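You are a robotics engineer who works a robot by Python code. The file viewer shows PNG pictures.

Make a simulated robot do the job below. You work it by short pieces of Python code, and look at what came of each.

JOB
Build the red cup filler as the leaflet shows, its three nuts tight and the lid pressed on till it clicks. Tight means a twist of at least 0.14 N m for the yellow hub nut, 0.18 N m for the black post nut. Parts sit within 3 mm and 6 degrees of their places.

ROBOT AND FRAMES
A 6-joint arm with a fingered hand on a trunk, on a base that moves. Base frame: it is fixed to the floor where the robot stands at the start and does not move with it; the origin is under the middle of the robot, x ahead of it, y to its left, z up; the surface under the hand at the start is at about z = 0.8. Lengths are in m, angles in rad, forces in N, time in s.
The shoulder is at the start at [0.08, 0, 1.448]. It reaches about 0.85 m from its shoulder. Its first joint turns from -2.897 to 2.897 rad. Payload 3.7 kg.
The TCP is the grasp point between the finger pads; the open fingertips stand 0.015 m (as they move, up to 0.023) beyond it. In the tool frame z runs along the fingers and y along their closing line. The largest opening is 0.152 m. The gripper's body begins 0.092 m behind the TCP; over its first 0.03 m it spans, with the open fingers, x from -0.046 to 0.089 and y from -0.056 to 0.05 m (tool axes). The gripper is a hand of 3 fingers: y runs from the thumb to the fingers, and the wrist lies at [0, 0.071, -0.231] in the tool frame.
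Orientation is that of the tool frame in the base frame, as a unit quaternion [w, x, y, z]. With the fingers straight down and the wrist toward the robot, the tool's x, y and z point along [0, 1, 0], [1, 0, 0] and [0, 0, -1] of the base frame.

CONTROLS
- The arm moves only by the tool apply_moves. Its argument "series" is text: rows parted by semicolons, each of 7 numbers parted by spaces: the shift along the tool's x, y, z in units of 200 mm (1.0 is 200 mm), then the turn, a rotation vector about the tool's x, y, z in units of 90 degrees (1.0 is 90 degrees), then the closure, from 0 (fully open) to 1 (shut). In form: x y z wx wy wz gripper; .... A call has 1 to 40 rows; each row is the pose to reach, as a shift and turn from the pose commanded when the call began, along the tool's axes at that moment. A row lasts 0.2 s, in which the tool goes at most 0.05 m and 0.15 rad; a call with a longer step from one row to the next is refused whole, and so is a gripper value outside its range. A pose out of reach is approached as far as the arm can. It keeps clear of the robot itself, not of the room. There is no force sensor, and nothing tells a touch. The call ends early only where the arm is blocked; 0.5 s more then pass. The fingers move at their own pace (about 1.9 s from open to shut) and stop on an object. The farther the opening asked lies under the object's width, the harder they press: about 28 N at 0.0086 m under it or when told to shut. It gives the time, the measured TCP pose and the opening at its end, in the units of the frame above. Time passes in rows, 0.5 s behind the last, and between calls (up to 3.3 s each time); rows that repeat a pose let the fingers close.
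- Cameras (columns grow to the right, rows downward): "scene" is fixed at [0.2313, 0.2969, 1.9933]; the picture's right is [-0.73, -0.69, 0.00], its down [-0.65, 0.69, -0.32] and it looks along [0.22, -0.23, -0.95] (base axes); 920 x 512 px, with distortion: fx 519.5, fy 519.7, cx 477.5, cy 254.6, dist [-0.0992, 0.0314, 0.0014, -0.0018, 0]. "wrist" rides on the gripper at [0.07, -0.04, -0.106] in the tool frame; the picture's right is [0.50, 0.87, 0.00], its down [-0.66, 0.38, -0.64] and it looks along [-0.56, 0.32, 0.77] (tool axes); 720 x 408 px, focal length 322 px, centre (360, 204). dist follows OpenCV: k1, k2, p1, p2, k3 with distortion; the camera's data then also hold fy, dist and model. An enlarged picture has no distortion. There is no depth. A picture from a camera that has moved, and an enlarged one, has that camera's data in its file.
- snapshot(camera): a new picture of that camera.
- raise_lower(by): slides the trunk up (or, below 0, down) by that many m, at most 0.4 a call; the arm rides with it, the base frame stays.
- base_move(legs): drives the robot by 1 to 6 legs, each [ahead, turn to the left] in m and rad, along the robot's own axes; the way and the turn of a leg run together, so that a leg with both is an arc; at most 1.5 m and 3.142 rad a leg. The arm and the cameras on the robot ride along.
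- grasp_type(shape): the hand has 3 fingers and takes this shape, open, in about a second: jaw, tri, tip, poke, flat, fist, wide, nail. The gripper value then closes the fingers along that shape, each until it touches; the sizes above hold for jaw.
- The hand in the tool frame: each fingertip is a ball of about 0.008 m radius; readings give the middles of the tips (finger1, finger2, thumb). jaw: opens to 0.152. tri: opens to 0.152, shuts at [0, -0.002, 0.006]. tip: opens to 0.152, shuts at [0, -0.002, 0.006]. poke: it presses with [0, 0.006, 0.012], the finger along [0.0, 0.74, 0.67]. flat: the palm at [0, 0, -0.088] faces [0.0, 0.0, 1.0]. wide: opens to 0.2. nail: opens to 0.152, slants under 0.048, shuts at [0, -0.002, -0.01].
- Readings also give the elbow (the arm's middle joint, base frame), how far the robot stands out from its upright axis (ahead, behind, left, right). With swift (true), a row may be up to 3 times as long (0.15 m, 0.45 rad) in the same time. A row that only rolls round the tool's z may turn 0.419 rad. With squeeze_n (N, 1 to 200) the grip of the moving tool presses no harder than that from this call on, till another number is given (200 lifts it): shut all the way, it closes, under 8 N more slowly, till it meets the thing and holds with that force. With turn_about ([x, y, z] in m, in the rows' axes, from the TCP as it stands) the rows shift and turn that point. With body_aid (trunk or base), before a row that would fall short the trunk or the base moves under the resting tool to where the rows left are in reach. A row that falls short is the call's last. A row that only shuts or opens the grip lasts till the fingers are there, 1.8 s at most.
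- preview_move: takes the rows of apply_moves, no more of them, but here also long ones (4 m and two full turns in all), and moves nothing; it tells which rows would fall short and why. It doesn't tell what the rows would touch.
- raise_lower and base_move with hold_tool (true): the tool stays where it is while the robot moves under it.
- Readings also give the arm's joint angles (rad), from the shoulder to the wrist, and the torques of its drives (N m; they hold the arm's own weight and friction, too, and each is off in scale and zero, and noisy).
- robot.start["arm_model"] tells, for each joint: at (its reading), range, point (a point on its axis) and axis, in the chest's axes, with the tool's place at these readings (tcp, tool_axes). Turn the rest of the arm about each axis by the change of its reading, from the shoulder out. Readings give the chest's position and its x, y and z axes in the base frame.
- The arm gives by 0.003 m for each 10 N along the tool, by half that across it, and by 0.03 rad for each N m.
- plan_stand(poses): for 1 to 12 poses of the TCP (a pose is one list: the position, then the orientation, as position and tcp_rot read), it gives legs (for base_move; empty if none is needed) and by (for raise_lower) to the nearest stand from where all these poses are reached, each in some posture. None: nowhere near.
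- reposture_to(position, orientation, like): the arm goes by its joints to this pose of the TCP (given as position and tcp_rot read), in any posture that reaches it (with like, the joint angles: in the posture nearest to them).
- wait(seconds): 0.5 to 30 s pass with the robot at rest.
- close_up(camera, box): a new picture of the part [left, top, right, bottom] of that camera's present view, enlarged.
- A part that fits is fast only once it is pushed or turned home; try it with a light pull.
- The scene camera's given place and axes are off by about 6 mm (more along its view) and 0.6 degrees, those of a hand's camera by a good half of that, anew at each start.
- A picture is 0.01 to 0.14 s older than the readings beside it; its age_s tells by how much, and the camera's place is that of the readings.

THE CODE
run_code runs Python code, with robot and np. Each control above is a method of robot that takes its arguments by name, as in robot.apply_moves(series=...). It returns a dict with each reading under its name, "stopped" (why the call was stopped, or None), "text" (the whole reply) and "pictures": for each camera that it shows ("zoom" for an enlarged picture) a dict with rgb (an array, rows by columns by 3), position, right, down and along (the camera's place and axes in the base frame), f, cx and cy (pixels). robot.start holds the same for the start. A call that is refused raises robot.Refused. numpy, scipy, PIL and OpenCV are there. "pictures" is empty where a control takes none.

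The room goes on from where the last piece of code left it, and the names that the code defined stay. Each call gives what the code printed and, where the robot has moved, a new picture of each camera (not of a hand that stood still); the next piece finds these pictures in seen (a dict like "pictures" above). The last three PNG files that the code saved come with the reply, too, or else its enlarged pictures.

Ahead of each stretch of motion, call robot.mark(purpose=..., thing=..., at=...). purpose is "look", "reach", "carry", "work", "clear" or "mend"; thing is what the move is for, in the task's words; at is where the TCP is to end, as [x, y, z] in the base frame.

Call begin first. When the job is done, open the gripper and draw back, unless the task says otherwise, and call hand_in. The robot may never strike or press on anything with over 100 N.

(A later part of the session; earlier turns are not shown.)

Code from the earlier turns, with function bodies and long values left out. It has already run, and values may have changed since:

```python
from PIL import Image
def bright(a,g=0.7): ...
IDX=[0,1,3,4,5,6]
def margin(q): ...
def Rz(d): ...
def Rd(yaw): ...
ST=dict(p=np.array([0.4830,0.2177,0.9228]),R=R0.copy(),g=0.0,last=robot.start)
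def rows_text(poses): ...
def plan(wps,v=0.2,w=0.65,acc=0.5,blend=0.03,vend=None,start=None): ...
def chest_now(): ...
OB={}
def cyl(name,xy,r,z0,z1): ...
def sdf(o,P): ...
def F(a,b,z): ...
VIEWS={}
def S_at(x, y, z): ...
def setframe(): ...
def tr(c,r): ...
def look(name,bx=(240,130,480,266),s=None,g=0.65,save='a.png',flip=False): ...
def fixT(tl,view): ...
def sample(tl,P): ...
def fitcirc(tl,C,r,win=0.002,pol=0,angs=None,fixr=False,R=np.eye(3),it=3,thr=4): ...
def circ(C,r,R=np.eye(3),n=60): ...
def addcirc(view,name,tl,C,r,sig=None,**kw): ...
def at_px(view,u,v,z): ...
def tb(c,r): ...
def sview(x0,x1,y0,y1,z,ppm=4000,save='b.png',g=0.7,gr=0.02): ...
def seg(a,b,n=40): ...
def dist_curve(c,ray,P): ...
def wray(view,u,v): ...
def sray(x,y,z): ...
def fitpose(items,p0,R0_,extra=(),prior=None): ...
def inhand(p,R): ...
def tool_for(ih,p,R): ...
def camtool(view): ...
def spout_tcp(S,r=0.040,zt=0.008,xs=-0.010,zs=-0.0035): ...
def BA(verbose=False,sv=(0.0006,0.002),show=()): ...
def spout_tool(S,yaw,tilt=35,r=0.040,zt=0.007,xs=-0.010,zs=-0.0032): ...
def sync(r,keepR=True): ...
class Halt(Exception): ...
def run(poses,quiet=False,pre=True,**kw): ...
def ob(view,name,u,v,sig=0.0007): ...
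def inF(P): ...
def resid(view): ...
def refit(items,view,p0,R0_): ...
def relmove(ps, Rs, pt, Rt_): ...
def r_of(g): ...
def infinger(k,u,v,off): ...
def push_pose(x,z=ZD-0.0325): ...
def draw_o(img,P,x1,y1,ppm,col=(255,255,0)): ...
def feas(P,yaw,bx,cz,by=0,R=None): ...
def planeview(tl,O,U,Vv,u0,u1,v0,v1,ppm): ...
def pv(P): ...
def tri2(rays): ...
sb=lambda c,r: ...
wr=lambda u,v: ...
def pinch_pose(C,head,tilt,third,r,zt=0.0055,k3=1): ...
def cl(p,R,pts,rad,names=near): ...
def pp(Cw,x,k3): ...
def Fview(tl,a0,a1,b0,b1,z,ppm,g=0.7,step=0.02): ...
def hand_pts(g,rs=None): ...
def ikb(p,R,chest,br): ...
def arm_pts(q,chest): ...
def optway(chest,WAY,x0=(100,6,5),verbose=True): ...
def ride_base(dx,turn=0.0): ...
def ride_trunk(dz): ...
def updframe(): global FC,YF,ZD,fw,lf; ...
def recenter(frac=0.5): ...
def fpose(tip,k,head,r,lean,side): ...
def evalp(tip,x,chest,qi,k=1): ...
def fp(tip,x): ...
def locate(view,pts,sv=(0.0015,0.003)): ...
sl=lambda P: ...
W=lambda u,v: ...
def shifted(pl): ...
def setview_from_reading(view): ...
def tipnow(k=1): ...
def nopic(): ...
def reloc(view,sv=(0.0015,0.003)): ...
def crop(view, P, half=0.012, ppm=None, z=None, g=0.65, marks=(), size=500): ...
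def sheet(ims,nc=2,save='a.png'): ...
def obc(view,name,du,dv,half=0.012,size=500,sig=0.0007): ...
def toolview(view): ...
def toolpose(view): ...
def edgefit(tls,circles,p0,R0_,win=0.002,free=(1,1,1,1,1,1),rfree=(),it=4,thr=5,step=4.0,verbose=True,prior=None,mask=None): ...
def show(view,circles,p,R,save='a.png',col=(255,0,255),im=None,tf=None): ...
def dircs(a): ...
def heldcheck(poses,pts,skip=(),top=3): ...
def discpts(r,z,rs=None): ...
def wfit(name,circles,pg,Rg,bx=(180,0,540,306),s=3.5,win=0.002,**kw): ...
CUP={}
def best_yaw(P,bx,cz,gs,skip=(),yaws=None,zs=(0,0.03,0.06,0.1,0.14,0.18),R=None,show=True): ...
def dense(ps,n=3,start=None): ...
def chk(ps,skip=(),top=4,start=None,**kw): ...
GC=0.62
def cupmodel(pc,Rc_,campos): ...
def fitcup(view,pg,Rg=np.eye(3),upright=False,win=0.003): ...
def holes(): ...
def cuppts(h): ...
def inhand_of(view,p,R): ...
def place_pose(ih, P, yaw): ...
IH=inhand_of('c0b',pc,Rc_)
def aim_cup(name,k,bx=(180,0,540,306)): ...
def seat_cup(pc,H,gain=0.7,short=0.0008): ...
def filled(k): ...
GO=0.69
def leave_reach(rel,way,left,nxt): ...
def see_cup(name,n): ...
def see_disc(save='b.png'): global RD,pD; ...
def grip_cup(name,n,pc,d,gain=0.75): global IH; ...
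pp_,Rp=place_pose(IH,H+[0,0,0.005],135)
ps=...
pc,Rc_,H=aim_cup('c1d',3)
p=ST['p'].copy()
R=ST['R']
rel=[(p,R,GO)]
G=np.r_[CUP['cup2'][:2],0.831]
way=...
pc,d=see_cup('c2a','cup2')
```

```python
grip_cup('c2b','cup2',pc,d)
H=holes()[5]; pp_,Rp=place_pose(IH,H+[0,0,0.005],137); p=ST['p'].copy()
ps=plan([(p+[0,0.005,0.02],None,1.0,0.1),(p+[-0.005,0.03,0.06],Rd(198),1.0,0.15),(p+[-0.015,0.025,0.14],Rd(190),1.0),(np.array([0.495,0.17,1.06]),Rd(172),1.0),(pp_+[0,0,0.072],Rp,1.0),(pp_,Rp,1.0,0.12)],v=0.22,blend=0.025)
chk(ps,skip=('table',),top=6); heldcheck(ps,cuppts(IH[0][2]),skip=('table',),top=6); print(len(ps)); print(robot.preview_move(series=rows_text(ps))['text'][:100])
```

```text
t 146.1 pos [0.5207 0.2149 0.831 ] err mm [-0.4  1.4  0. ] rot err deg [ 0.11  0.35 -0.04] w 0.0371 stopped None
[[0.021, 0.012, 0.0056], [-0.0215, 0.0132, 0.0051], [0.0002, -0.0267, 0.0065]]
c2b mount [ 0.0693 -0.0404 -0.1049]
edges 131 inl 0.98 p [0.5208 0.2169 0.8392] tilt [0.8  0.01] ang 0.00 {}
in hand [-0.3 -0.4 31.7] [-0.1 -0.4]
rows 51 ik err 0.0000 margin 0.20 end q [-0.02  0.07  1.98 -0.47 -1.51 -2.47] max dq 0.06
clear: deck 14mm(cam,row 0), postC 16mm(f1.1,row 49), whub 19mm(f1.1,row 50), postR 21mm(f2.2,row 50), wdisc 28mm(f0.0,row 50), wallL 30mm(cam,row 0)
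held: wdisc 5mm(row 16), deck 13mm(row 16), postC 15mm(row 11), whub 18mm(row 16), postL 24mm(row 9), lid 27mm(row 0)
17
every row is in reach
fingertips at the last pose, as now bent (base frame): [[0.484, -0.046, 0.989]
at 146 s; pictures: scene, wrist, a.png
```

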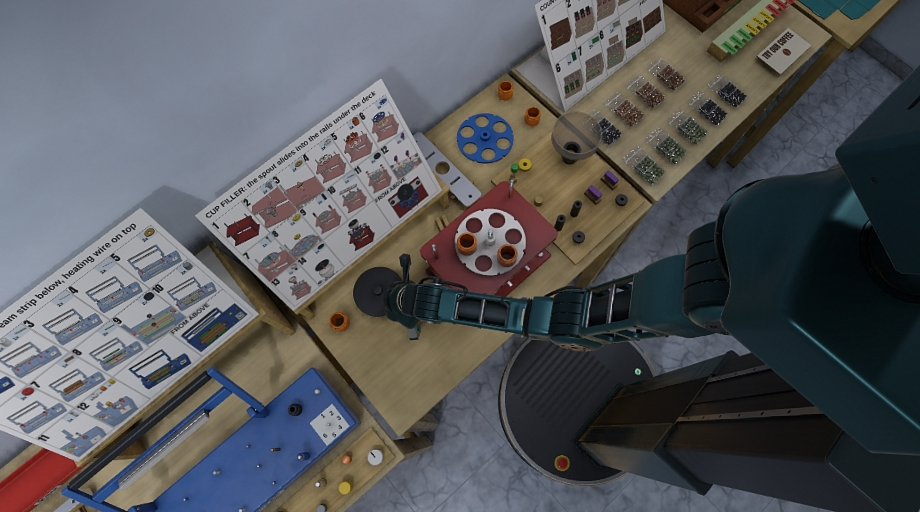

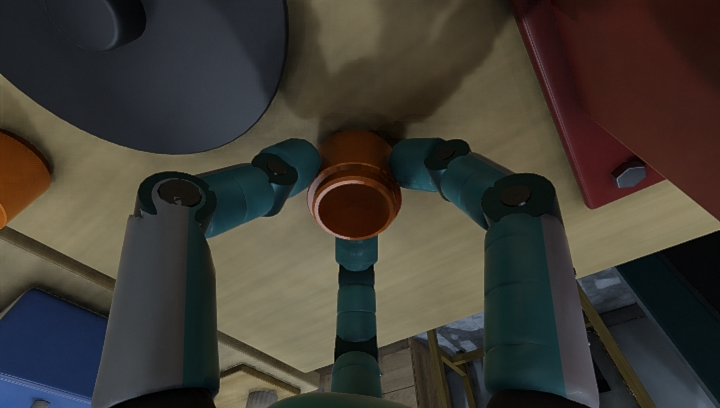

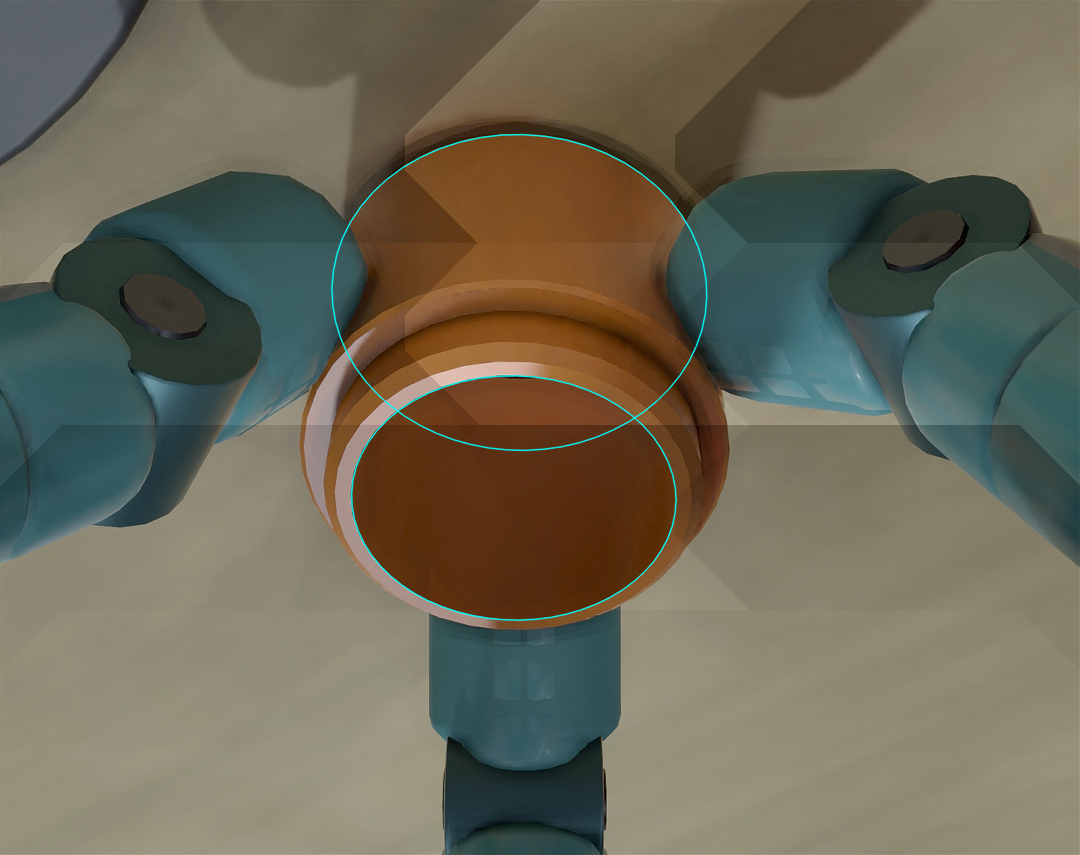

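```python
robot.mark(purpose='carry',thing='orange cup 3',at=[float(v) for v in pp_-[0,0,0.011]])
r=run(ps)
pc,Rc_,H=aim_cup('c2c',5,bx=(180,60,560,366))
```

```text
t 150.0 pos [ 0.507  -0.0409  0.9937] err mm [-0.6 -1.5 -1.6] rot err deg [ 0.1   0.3  -0.23] w 0.0371 stopped None
c2c mount [ 0.0707 -0.0407 -0.1061]
edges 131 inl 0.98 p [ 0.5083 -0.0414  1.003 ] tilt [ 0.36 -0.03] ang -62.22 {}
edges 391 inl 0.87 p [0.4868 0.0049 0.9584] tilt [0. 0.] ang -3.47 {}
cup bottom - hole mm [-1.1 -1.5  4.5] cup tilt [ 0.4 -0. ] view off [ 0.9 -0.2 -0.2]
at 150 s; pictures: scene, wrist, a.png
```

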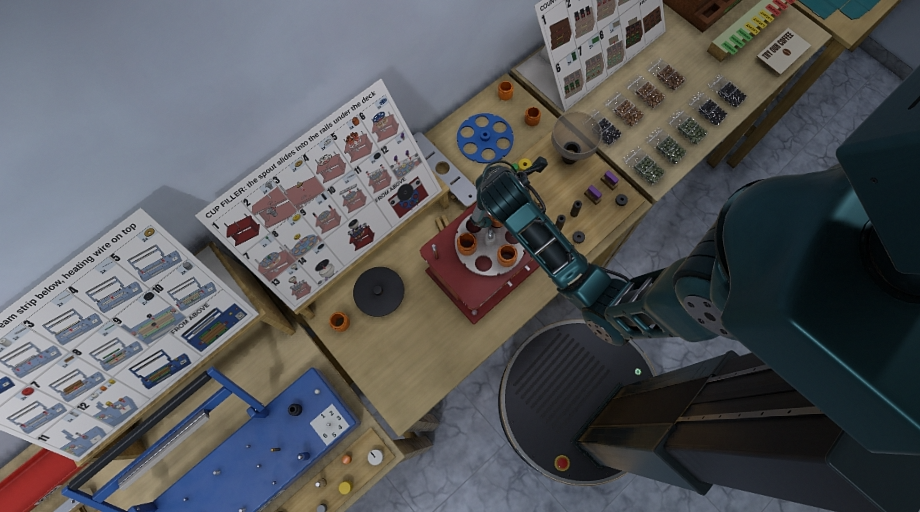

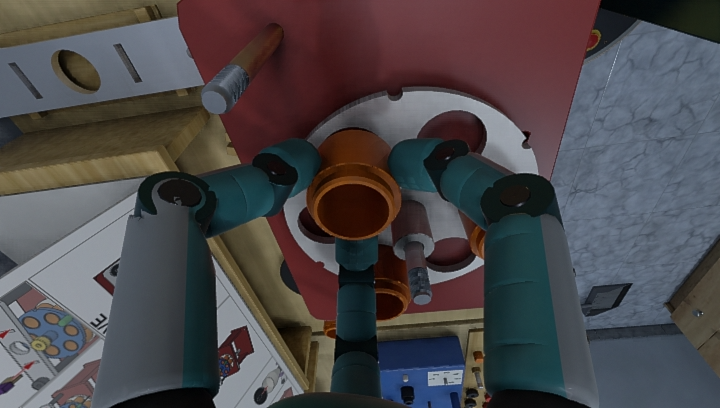

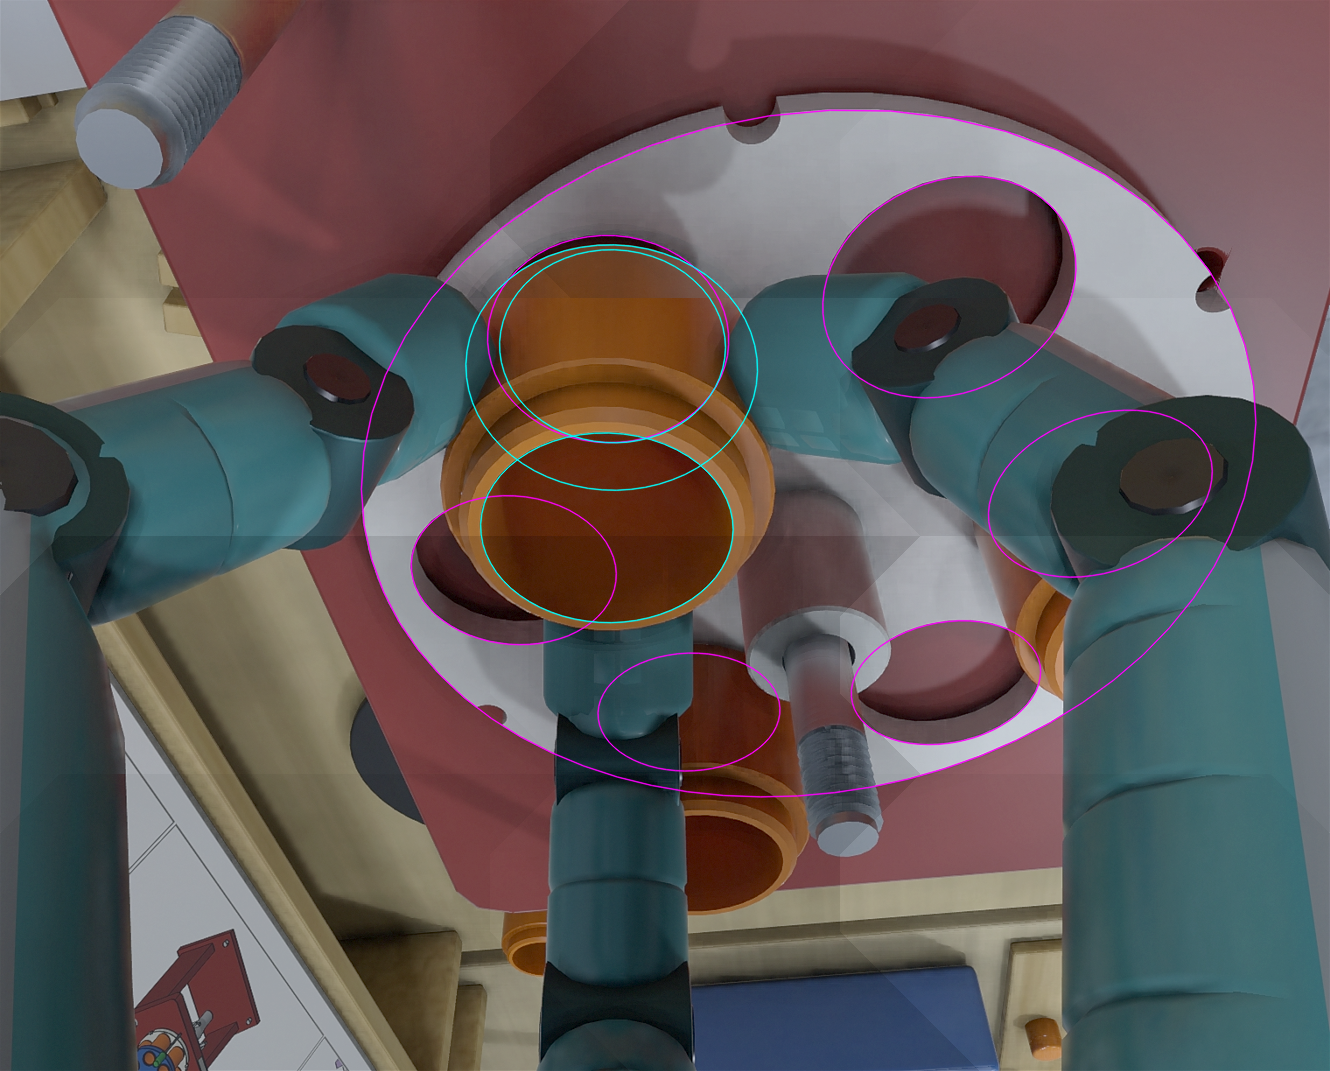

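```python
seat_cup(pc,H,gain=0.75)
pc,Rc_,H=aim_cup('c2d',5,bx=(180,60,560,366))
filled(5)
print(inF(CUP['cup3']))
for bx in (0.068,0.12,0.17,0.22,0.26):
    for cz in (1.474,1.40,1.33,1.26):
        o=best_yaw(np.r_[CUP['cup3'][:2],0.832],bx,cz,(0.64,),skip=('cup3','table'),zs=(0,0.03),yaws=np.arange(95,211,5),show=False)
        if o: print(bx,cz,' | '.join('%d %.0f %s'%(y,d*1000,n) for y,d,n,m in o if d>0.0))
```

```text
t 151.0 pos [ 0.5082 -0.0374  0.984 ] err mm [-0.3  0.9 -1.6] rot err deg [ 0.15  0.19 -0.23] w 0.0371 stopped None
3 [-1.09, 8.61, 0.9, 2.6, -0.48, 0.49, 0.16]
c2d mount [ 0.0702 -0.0399 -0.1059]
edges 131 inl 1.00 p [ 0.509  -0.0372  0.9929] tilt [ 0.1  -0.19] ang -62.14 {}
edges 351 inl 0.88 p [0.486  0.0069 0.9591] tilt [0. 0.] ang -2.71 {}
cup bottom - hole mm [-0.   0.5 -6.1] cup tilt [ 0.1 -0.2] view off [0.1 1.8 0.5]
[ 122.57  349.09 -110.8 ]
0.068 1.33 
0.068 1.26 
0.12 1.4 
0.12 1.33 
0.12 1.26 120 7 shelf:f2.2 | 125 3 shelf:f2.2
0.17 1.4 
0.17 1.33 115 10 shelf:f1.2 | 120 7 shelf:f2.2 | 125 3 shelf:f2.2
0.17 1.26 125 3 shelf:f2.2
0.22 1.474 
0.22 1.4 120 7 shelf:f2.2 | 125 3 shelf:f2.2
0.22 1.33 120 7 shelf:f2.2 | 125 3 shelf:f2.2
0.22 1.26 
0.26 1.474 
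0.26 1.4 105 2 shelf:f1.2 | 110 6 shelf:f1.2 | 115 10 shelf:f1.2 | 120 7 shelf:f2.2 | 125 3 shelf:f2.2
0.26 1.33 
0.26 1.26
at 151 s; pictures: scene, wrist, a.png
```

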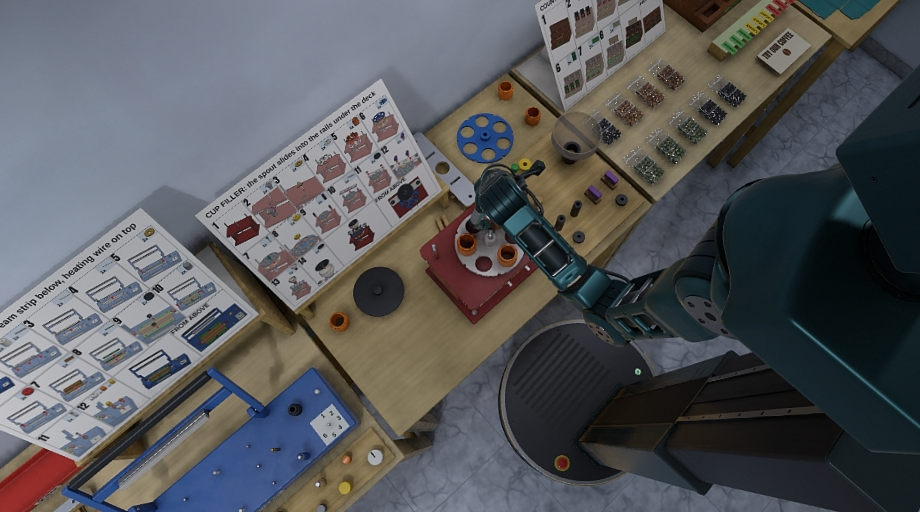

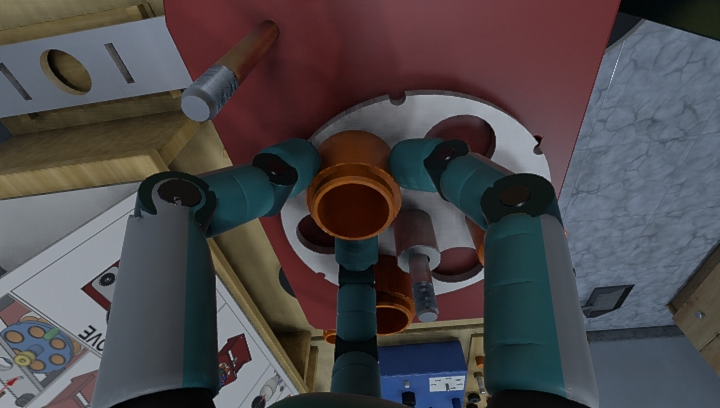

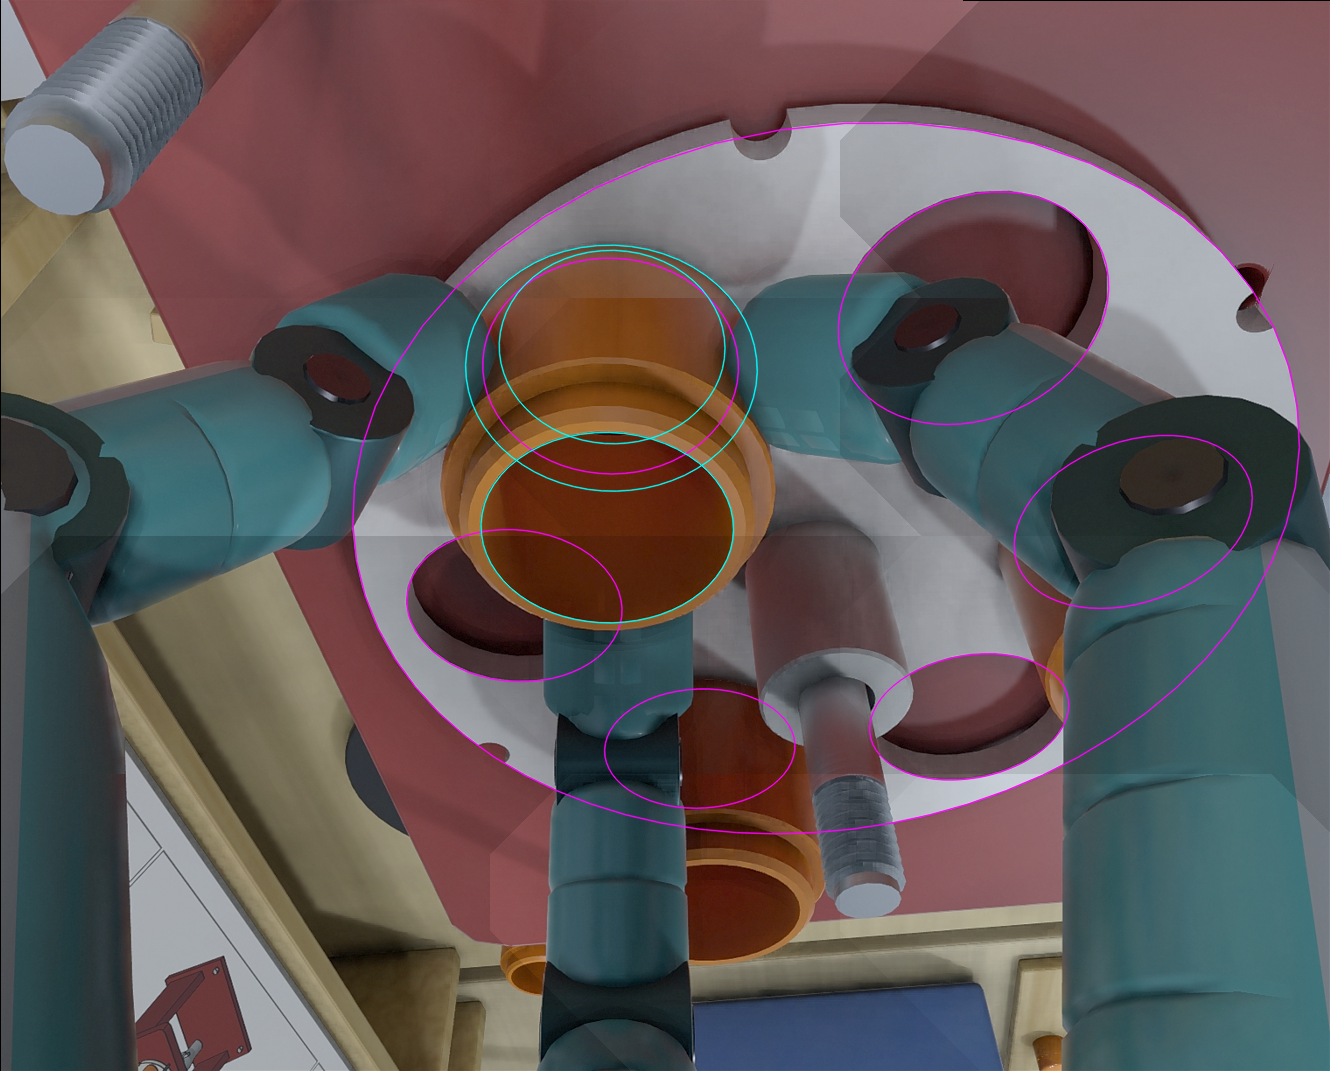

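```python
hs=holes()
for cz in (1.44,1.42,1.40,1.38):
    print('chest',cz)
    for k in (0,2,4):
        print('  hole',k,[bx for bx in (-0.06,-0.03,0,0.03,0.06,0.09) if all(feas(hs[k]+[0,0,dz],139,bx,cz)[0] for dz in (0.028,0.1))],end='')
    print('  hub',[bx for bx in (-0.06,-0.03,0,0.03,0.06,0.09) if all(feas(F(0,0,z),140,bx,cz)[0] for z in (1.0,1.06))])
    for n,P,ys in (('cup3',np.r_[CUP['cup3'][:2],0.832],(116,)),('cup4',np.r_[CUP['cup4'][:2],0.832],(90,105,120)),('cup5',np.r_[CUP['cup5'][:2],0.832],(90,105,120)),('bdisc',[0.7296,-0.2387,0.815],(90,105,120,135))):
        print('  ',n,[(y,[bx for bx in np.arange(0.14,0.36,0.02).round(2).tolist() if feas(P,y,bx,cz)[0]][:1]) for y in ys])
Image.fromarray(bright(robot.close_up(camera='scene',box=[440,230,920,512])['pictures']['zoom']['rgb'],0.6)).save('a.png')
```

```text
chest 1.44
  hole 0 [-0.06, -0.03, 0, 0.03, 0.06, 0.09]  hole 2 [-0.06, -0.03, 0, 0.03]  hole 4 [-0.06, -0.03, 0, 0.03, 0.06, 0.09]  hub [-0.06, -0.03, 0, 0.03, 0.06, 0.09]
   cup3 [(116, [0.3])]
   cup4 [(90, [0.24]), (105, [0.22]), (120, [0.2])]
   cup5 [(90, [0.34]), (105, [0.34]), (120, [0.32])]
   bdisc [(90, [0.24]), (105, [0.22]), (120, [0.2]), (135, [0.18])]
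chest 1.42
  hole 0 [-0.06, -0.03, 0, 0.03, 0.06, 0.09]  hole 2 [-0.06, -0.03, 0]  hole 4 [-0.06, -0.03, 0, 0.03, 0.06]  hub [-0.06, -0.03, 0, 0.03, 0.06]
   cup3 [(116, [0.26])]
   cup4 [(90, [0.22]), (105, [0.2]), (120, [0.18])]
   cup5 [(90, [0.32]), (105, [0.32]), (120, [0.3])]
   bdisc [(90, [0.22]), (105, [0.2]), (120, [0.18]), (135, [0.18])]
chest 1.4
  hole 0 [-0.06, -0.03, 0, 0.03, 0.06]  hole 2 [-0.06, -0.03]  hole 4 [-0.06, -0.03, 0]  hub [-0.06, -0.03, 0]
   cup3 [(116, [0.24])]
   cup4 [(90, [0.2]), (105, [0.18]), (120, [0.16])]
   cup5 [(90, [0.3]), (105, [0.3]), (120, [0.28])]
   bdisc [(90, [0.2]), (105, [0.18]), (120, [0.16]), (135, [0.16])]
chest 1.38
  hole 0 [-0.06, -0.03, 0, 0.03]  hole 2 [-0.06]  hole 4 [-0.06, -0.03]  hub [-0.06, -0.03]
   cup3 [(116, [0.22])]
   cup4 [(90, [0.18]), (105, [0.16]), (120, [0.16])]
   cup5 [(90, [0.3]), (105, [0.28]), (120, [0.26])]
   bdisc [(90, [0.18]), (105, [0.16]), (120, [0.16]), (135, [0.14])]
at 151 s; pictures: a.png
```

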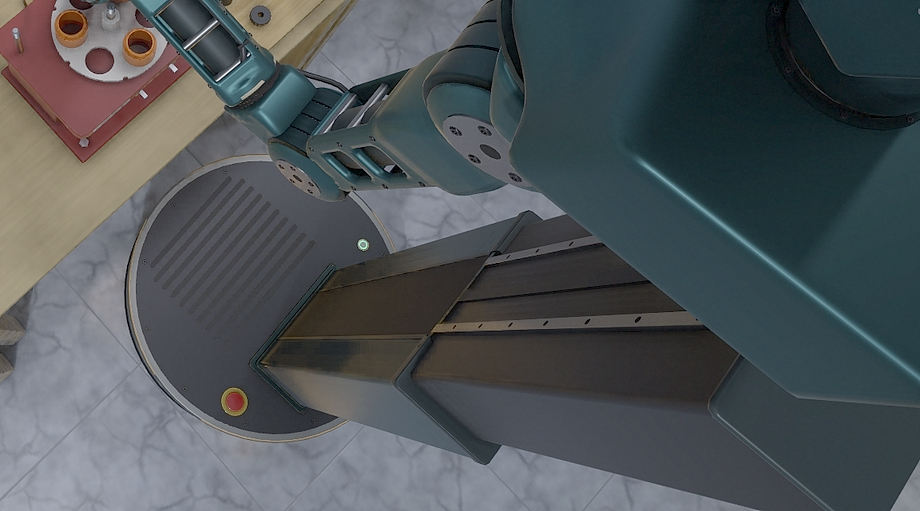

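```python
ims=[bright(robot.close_up(camera='scene',box=b)['pictures']['zoom']['rgb'],0.5) for b in ([360,390,500,468],[540,230,680,308],[660,90,860,201],[460,290,620,379])]
sheet(ims)
print(robot.start['text'][:1500])
```

```text
clock: 0.0
position: [0.4827, 0.2181, 0.9224]
tcp_rot: [0.0, 0.707, 0.707, 0.0]
width: 0.1519
shape: jaw
fingertips: [[0.0728, 0.0425, 0.0067], [-0.0733, 0.0413, 0.0057], [0.0001, -0.0836, 0.0062]]
joint angles: [-0.429, 0.81, 0.0, 0.565, 0.3, -2.011, 0.469]
joint torques: [-1.26, 19.95, 1.01, 1.94, -0.03, -0.61, 0.14]
elbow: [0.3276, 0.1115, 1.2363]
trunk travel left (down, up): [-0.809, 0.031]
robot x, y, heading: [-0.0012, 0.001, 0.001]
stands out: [0.614, 0.268, 0.313, 0.304]
chest position: [0.0001, -0.0002, 1.4484]
chest axes: [[1.0, 0.0, 0.0], [0.0, 1.0, -0.0001], [0.0, 0.0001, 1.0]]
at 151 s; pictures: a.png
```

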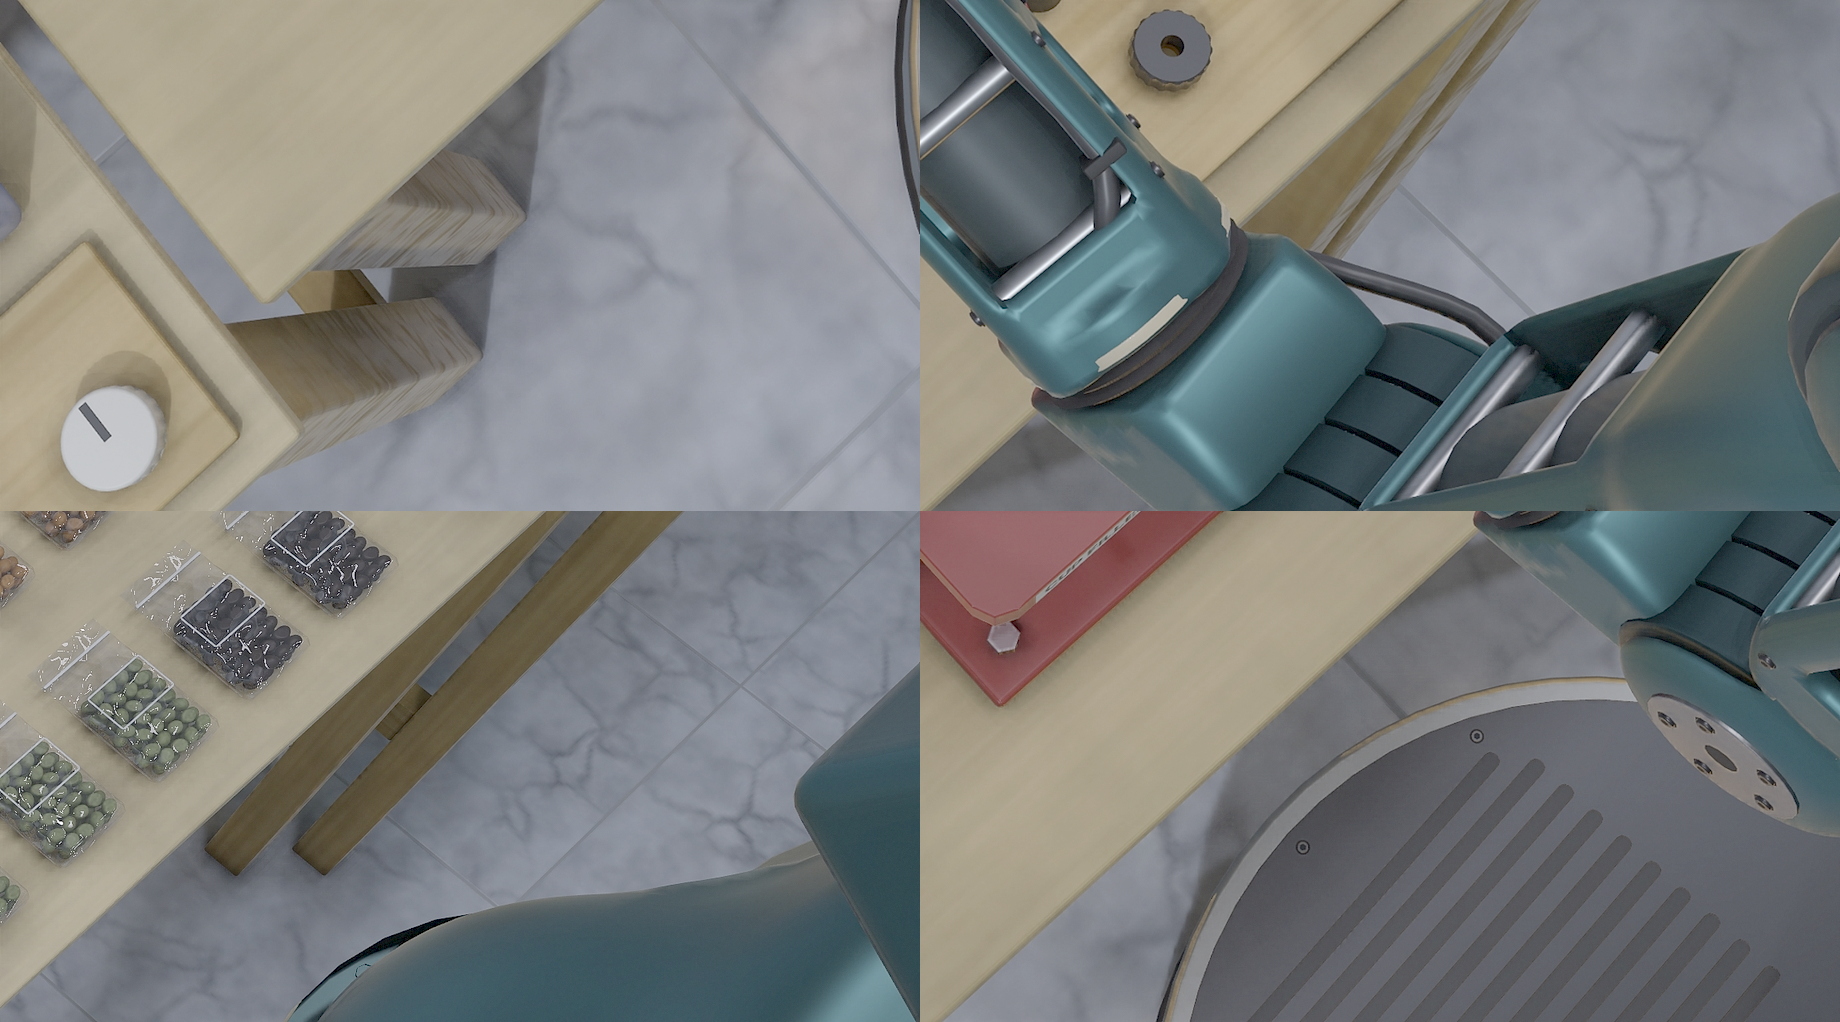

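```python
RD=Rz(-2.6)
for k in (1,3,5): cyl('c%d'%k,holes()[k][:2],0.0205,0.9586,0.9866); cyl('ct%d'%k,holes()[k][:2],0.0175,0.9866,0.9926)
hs=holes()
def hclear(p,R,g,skip=()):
    pts,rad,nm=hand_pts(g); P=pts@R.T+p; o=[]
    for n,ob_ in OB.items():
        if n in skip: continue
        d=sdf(ob_,P)-rad; o.append((d.min(),n,nm[d.argmin()]))
    return ' '.join('%s/%s %.1f'%(n,m,d*1000) for d,n,m in sorted(o)[:3])
for k in (2,4,0):
    for y in (131,135,139,143):
        print(k,y,hclear(hs[k]+[0,0,0.028],Rd(y),0.735),'|',hclear(hs[k]+[0,0,0.028],Rd(y),0.705))
for bx in (-0.07,-0.05,-0.03,0.0,0.03):
    print(bx,[[round(margin(feas(hs[k]+[0,0,dz],137,bx,1.40)[1]),2) for dz in (0.028,0.095)] for k in (2,4,0)],[round(feas(hs[k]+[0,0,0.028],137,bx,1.40)[1][1],2) for k in (2,4,0)])
for bx in (0.22,0.24,0.25):
    for cz in (1.40,1.39):
        ok,q=feas(np.r_[CUP['cup3'][:2],0.832],116,bx,cz); print(bx,cz,ok,q[IDX].round(2))
nopic()
```

```text
2 131 postC/f2.1 -4.2 whub/f2.0 1.2 c3/f0.0 6.4 | postC/f2.1 -4.2 whub/f2.0 -1.1 c3/f0.0 6.2
2 135 postC/f2.1 -0.9 whub/f2.0 2.4 c3/f0.0 4.2 | postC/f2.1 -0.8 whub/f2.0 0.3 c3/f0.0 3.8
2 139 c3/f0.0 1.9 postC/f2.1 2.4 c1/f2.0 2.7 | c3/f0.0 1.5 c1/f2.0 1.7 whub/f2.0 2.0
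2 143 c3/f0.0 -0.3 c1/f2.0 0.8 ct3/f0.0 1.5 | c3/f0.0 -0.9 c1/f2.0 -0.5 ct3/f0.0 1.4
4 131 postC/f1.1 -3.6 whub/f1.0 -1.1 c3/f1.0 6.4 | postC/f1.1 -3.6 whub/f1.0 -3.4 c3/f1.0 6.2
4 135 postC/f1.1 -0.1 whub/f1.0 0.4 c3/f1.0 4.2 | whub/f1.0 -1.6 postC/f1.1 -0.2 c3/f1.0 3.8
4 139 c3/f1.0 1.9 whub/f1.0 2.2 c5/f2.0 2.7 | whub/f1.0 0.6 c3/f1.0 1.5 c5/f2.0 1.7
4 143 c3/f1.0 -0.3 c5/f2.0 0.8 ct3/f1.0 1.5 | c3/f1.0 -0.9 c5/f2.0 -0.5 ct3/f1.0 1.4
0 131 postC/f0.1 -3.3 whub/f0.0 -1.5 c1/f1.0 6.4 | whub/f0.0 -3.7 postC/f0.1 -3.4 c1/f1.0 6.2
0 135 postC/f0.1 -0.0 whub/f0.0 0.1 c1/f1.0 4.2 | whub/f0.0 -1.8 postC/f0.1 -0.0 c1/f1.0 3.8
0 139 c1/f1.0 1.9 c5/f0.0 1.9 whub/f0.0 2.0 | whub/f0.0 0.4 c1/f1.0 1.5 c5/f0.0 1.5
0 143 c1/f1.0 -0.3 c5/f0.0 -0.3 ct1/f1.0 1.5 | c1/f1.0 -0.9 c5/f0.0 -0.9 ct1/f1.0 1.4
-0.07 [[np.float64(0.32), np.float64(0.14)], [np.float64(0.38), np.float64(0.19)], [np.float64(0.5), np.float64(0.33)]] [np.float64(0.43), np.float64(0.39), np.float64(0.61)]
-0.05 [[np.float64(0.28), np.float64(0.1)], [np.float64(0.35), np.float64(0.15)], [np.float64(0.45), np.float64(0.28)]] [np.float64(0.38), np.float64(0.34), np.float64(0.55)]
-0.03 [[np.float64(0.25), np.float64(0.06)], [np.float64(0.32), np.float64(0.11)], [np.float64(0.41), np.float64(0.23)]] [np.float64(0.33), np.float64(0.29), np.float64(0.5)]
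0.0 [[np.float64(0.2), np.float64(0.01)], [np.float64(0.28), np.float64(0.06)], [np.float64(0.36), np.float64(0.17)]] [np.float64(0.26), np.float64(0.21), np.float64(0.42)]
0.03 [[np.float64(0.16), np.float64(-0.04)], [np.float64(0.25), np.float64(0.02)], [np.float64(0.31), np.float64(0.11)]] [np.float64(0.18), np.float64(0.14), np.float64(0.34)]
0.22 1.4 False [-0.93  0.86  0.29 -0.61 -1.52 -0.95]
0.22 1.39 True [-0.93  0.82  0.4  -0.61 -1.59 -0.99]
0.24 1.4 True [-0.96  0.75  0.53 -0.6  -1.64 -0.99]
0.24 1.39 True [-0.96  0.71  0.64 -0.6  -1.71 -1.04]
0.25 1.4 True [-0.98  0.7   0.62 -0.6  -1.69 -1.01]
0.25 1.39 True [-0.98  0.68  0.71 -0.6  -1.75 -1.04]
at 151 s; pictures: x.png
```

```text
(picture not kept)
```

```python
c,Rc=chest_now(); print(c,np.degrees(np.arctan2(Rc[1,0],Rc[0,0])))
p=ST['p'].copy(); R=ST['R']; rel=[(p,R,GO)]
G=np.r_[CUP['cup3'][:2],0.835]; dzT=1.395-c[2]; dxB=0.243-c[0]
mid=G+[-0.045,0,0.075]; pre=mid-[dxB,0,dzT]
way=plan([(np.r_[p[:2],1.052],None,GO),(np.array([0.46,0.17,1.05]),Rd(140),0.66),(pre,Rd(138),0.64)],v=0.25,start=rel[-1],blend=0.025)
chk(way,skip=('wdisc','c5','ct5'),top=4,start=rel[-1]); print(len(way)); print(robot.preview_move(series=rows_text(way))['text'][:100])
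st=(mid,Rd(138),0.64)
way2=plan([(G+[-0.018,0,0.035],Rd(118),0.64,0.15),(G+[0,0,0.02],Rd(115.5),0.64,0.08),(G,Rd(115.5),0.64,0.06)],start=st,blend=0.01)
chk(way2,top=6,start=st,dz=dzT,dxy=(dxB,0))
print(hclear(mid,Rd(138),0.64))
nopic()
```

```text
[0.0678 0.0004 1.4744] 0.35522928135657533
rows 39 ik err 0.0000 margin 0.04 end q [-1.06  0.46  1.37 -0.73 -1.92 -1.57] max dq 0.05
clear: whub 11mm(f1.0,row 0), ct1 14mm(f1.1,row 0), c1 15mm(f1.1,row 0), postC 17mm(f1.0,row 3)
13
every row is in reach
fingertips at the last pose, as now bent (base frame): [[0.394, 0.337, 0.986],
rows 24 ik err 0.0000 margin 0.08 end q [-0.96  0.7   0.64 -0.6  -1.71 -1.03] max dq 0.05
clear: cup3 6mm(f1.0,row 19), shelf 9mm(f1.2,row 20), legL 14mm(f1.2,row 21), leaflet 16mm(f1.2,row 18), lid 22mm(f2.0,row 23), table 22mm(f0.0,row 23)
shelf/f2.1 56.2 cup3/f2.0 57.5 leaflet/f2.1 59.4
at 151 s; pictures: scene, wrist, x.png
```

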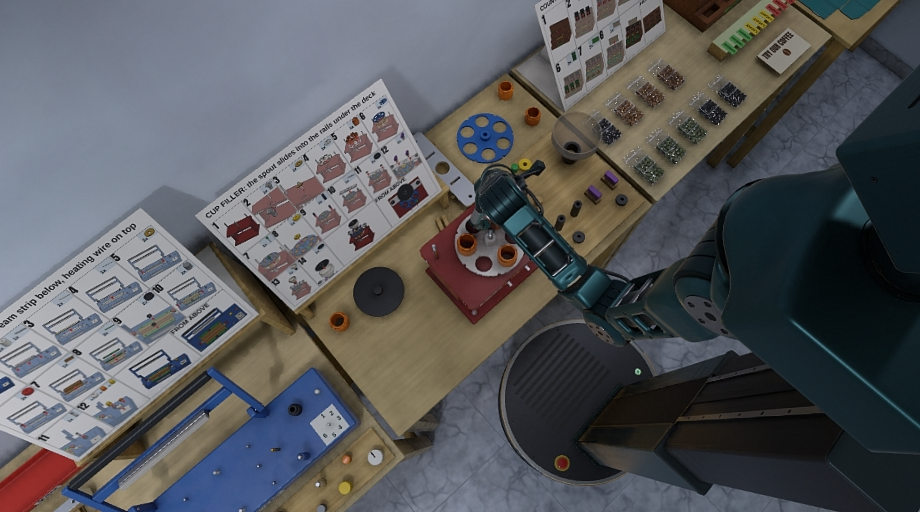

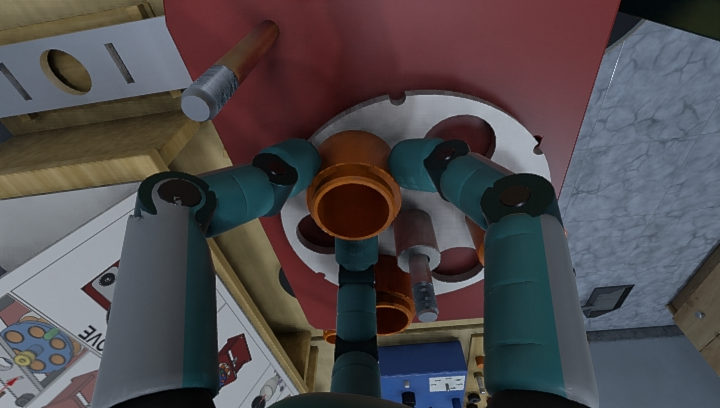

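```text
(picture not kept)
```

```python
way=plan([(np.r_[p[:2],1.052],None,GO),(np.array([0.46,0.17,1.05]),Rd(150),0.66),(pre,Rd(141),0.64)],v=0.25,start=rel[-1],blend=0.025)
chk(way,skip=('wdisc','c5','ct5'),top=4,start=rel[-1])
robot.mark(purpose='clear',thing='orange cup 3',at=[float(v) for v in p+[0,0,0.07]])
run(rel)
robot.mark(purpose='reach',thing='orange cup 4',at=[float(v) for v in G])
run(way); ride_trunk(dzT); ride_base(dxB)
look('c3o',(120,0,600,272),s=2.8,save='a.png')
tl=fixT(VIEWS['c3o']['tl'],'c3o')
pc,_=fitcup('c3o',np.r_[CUP['cup3'][:2],0.7993],upright=True,win=0.005); print(pc-CUP['cup3'])
see_disc();
```

```text
rows 39 ik err 0.0000 margin 0.10 end q [-1.06  0.45  1.39 -0.73 -1.89 -1.62] max dq 0.05
clear: whub 11mm(f1.0,row 0), ct1 14mm(f1.1,row 0), c1 15mm(f1.1,row 0), postC 17mm(f1.0,row 3)
t 152.2 pos [ 0.508  -0.0372  0.9841] err mm [-0.5  1.1 -1.5] rot err deg [ 0.15  0.19 -0.23] w 0.0468 stopped None
t 155.3 pos [0.4177 0.3455 0.99  ] err mm [2.2 1.7 0.6] rot err deg [-0.1   0.21 -0.18] w 0.0543 stopped None
t 156.8 pos [0.4179 0.3447 0.9107] err mm [2.4 0.9 2.3] rot err deg [ 0.    0.26 -0.18] w 0.0543 stopped None
chest [0.0685 0.0011 1.3934]
t 158.8 pos [0.5869 0.345  0.9098] err mm [2.5 3.  1.2] rot err deg [ 0.02  0.26 -0.24] w 0.0543 stopped None
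chest [ 0.2369 -0.0001  1.3937] [0.2375, 0.0002, 0.007]
c3o mount [ 0.0718 -0.0386 -0.1055]
edges 60 inl 0.88 p [0.6345 0.3443 0.8007] tilt [0. 0.] ang 0.00 {}
[-0.0012  0.0005 -0.0381]
edges 160 inl 0.94 p [0.4856 0.0058 0.9586] tilt [0. 0.] ang -2.69 {}
 cup 1 [-0.3 -0.5] 14.85 1.0
 cup 3 [-0.3 -1.3] 14.86 0.075
 cup 5 [-0.1  0.4] 14.86 1.0
at 159 s; pictures: scene, wrist, a.png, b.png
```

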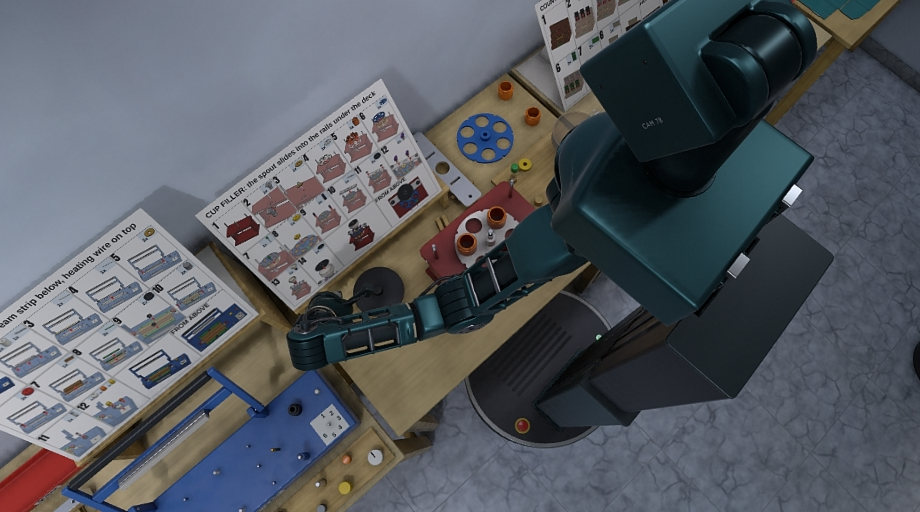

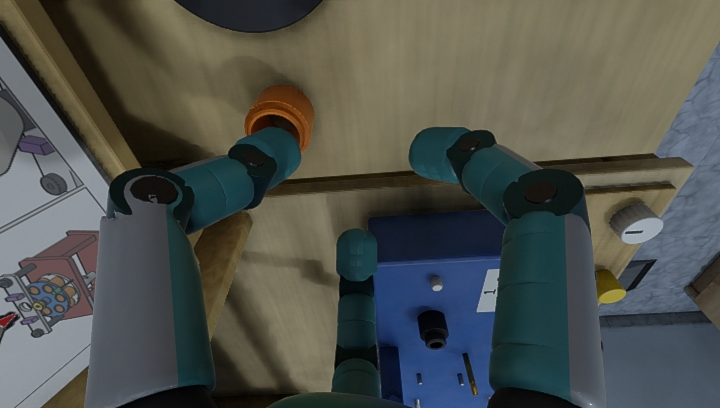

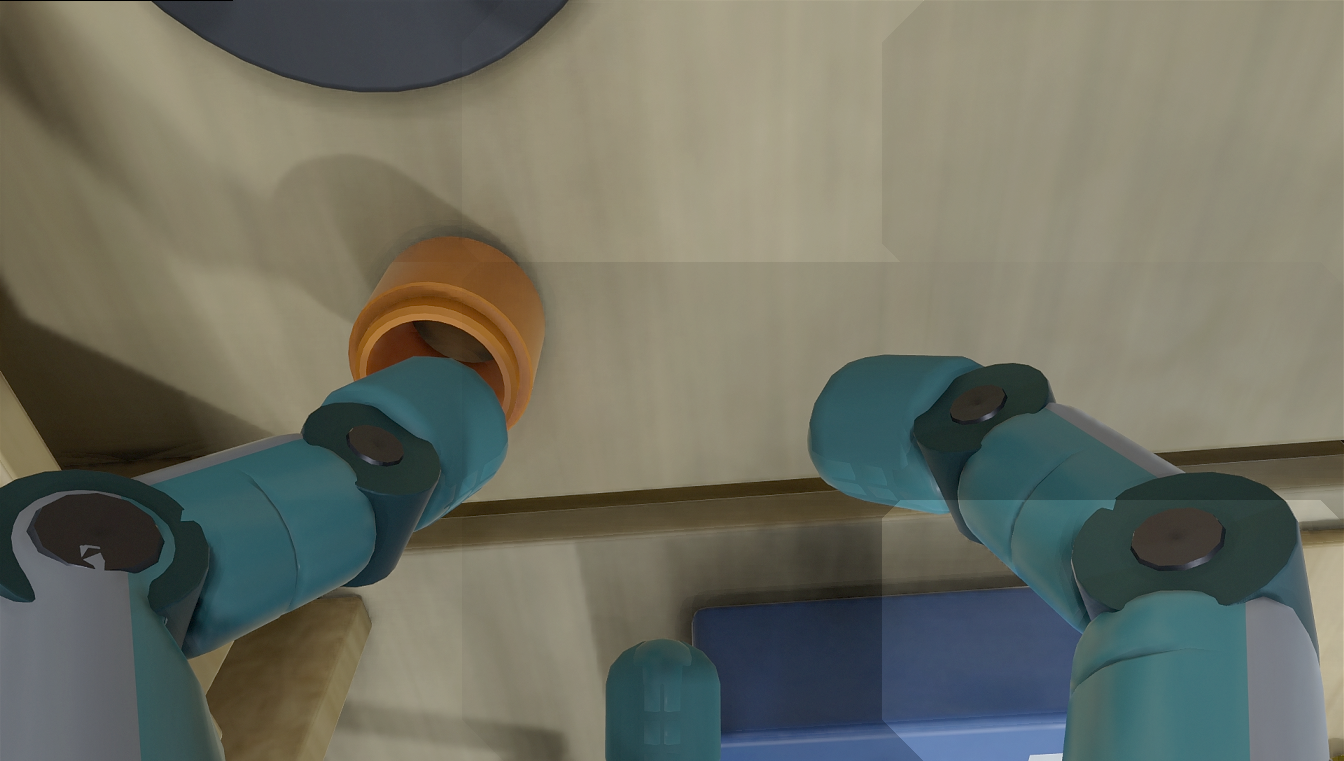

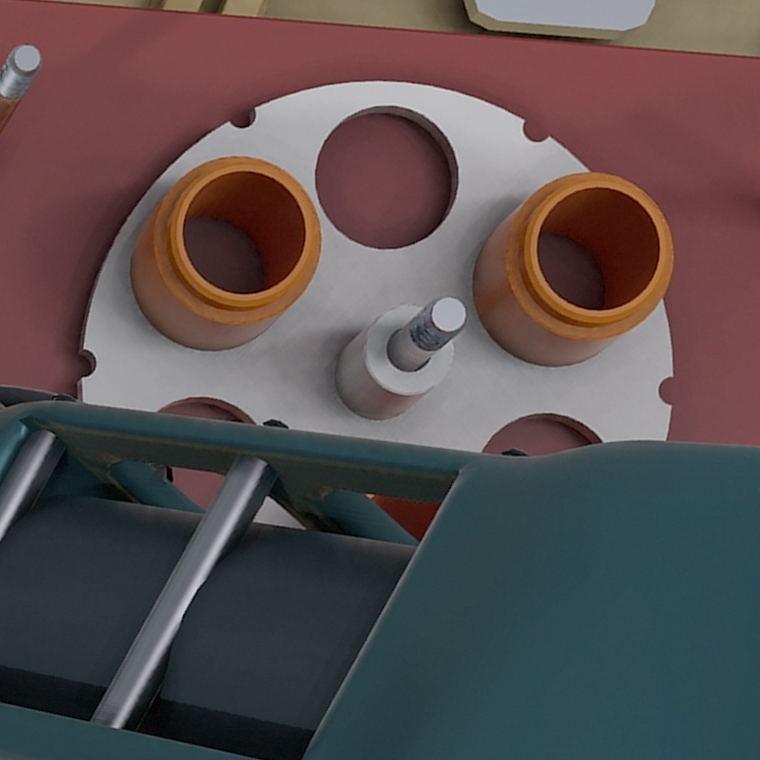

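```python
G=np.r_[CUP['cup3'][:2]+[-0.002,-0.0015],0.8345]
way2=plan([(G+[-0.018,0,0.035],Rd(119),0.63,0.15),(G+[0,0,0.02],Rd(115.5),0.63,0.08),(G,Rd(115.5),0.63,0.06)],blend=0.01)
chk(way2,top=4)
run(way2)
pc,d=see_cup('c3a','cup3')
```

```text
rows 27 ik err 0.0000 margin 0.10 end q [-0.95  0.71  0.63 -0.6  -1.7  -1.03] max dq 0.04
clear: cup3 5mm(f1.0,row 22), shelf 11mm(f1.2,row 23), legL 15mm(f1.2,row 24), leaflet 18mm(f1.2,row 20)
t 161.1 pos [0.6339 0.3446 0.8356] err mm [0.2 2.3 1.1] rot err deg [-0.21  0.42  0.04] w 0.0562 stopped None
c3a mount [ 0.0704 -0.0383 -0.1059]
edges 90 inl 1.00 p [0.6354 0.345  0.7996] tilt [0. 0.] ang 0.00 {}
cup-tips mm [  2.3  -1.4 -30.6]
at 161 s; pictures: scene, wrist, a.png
```

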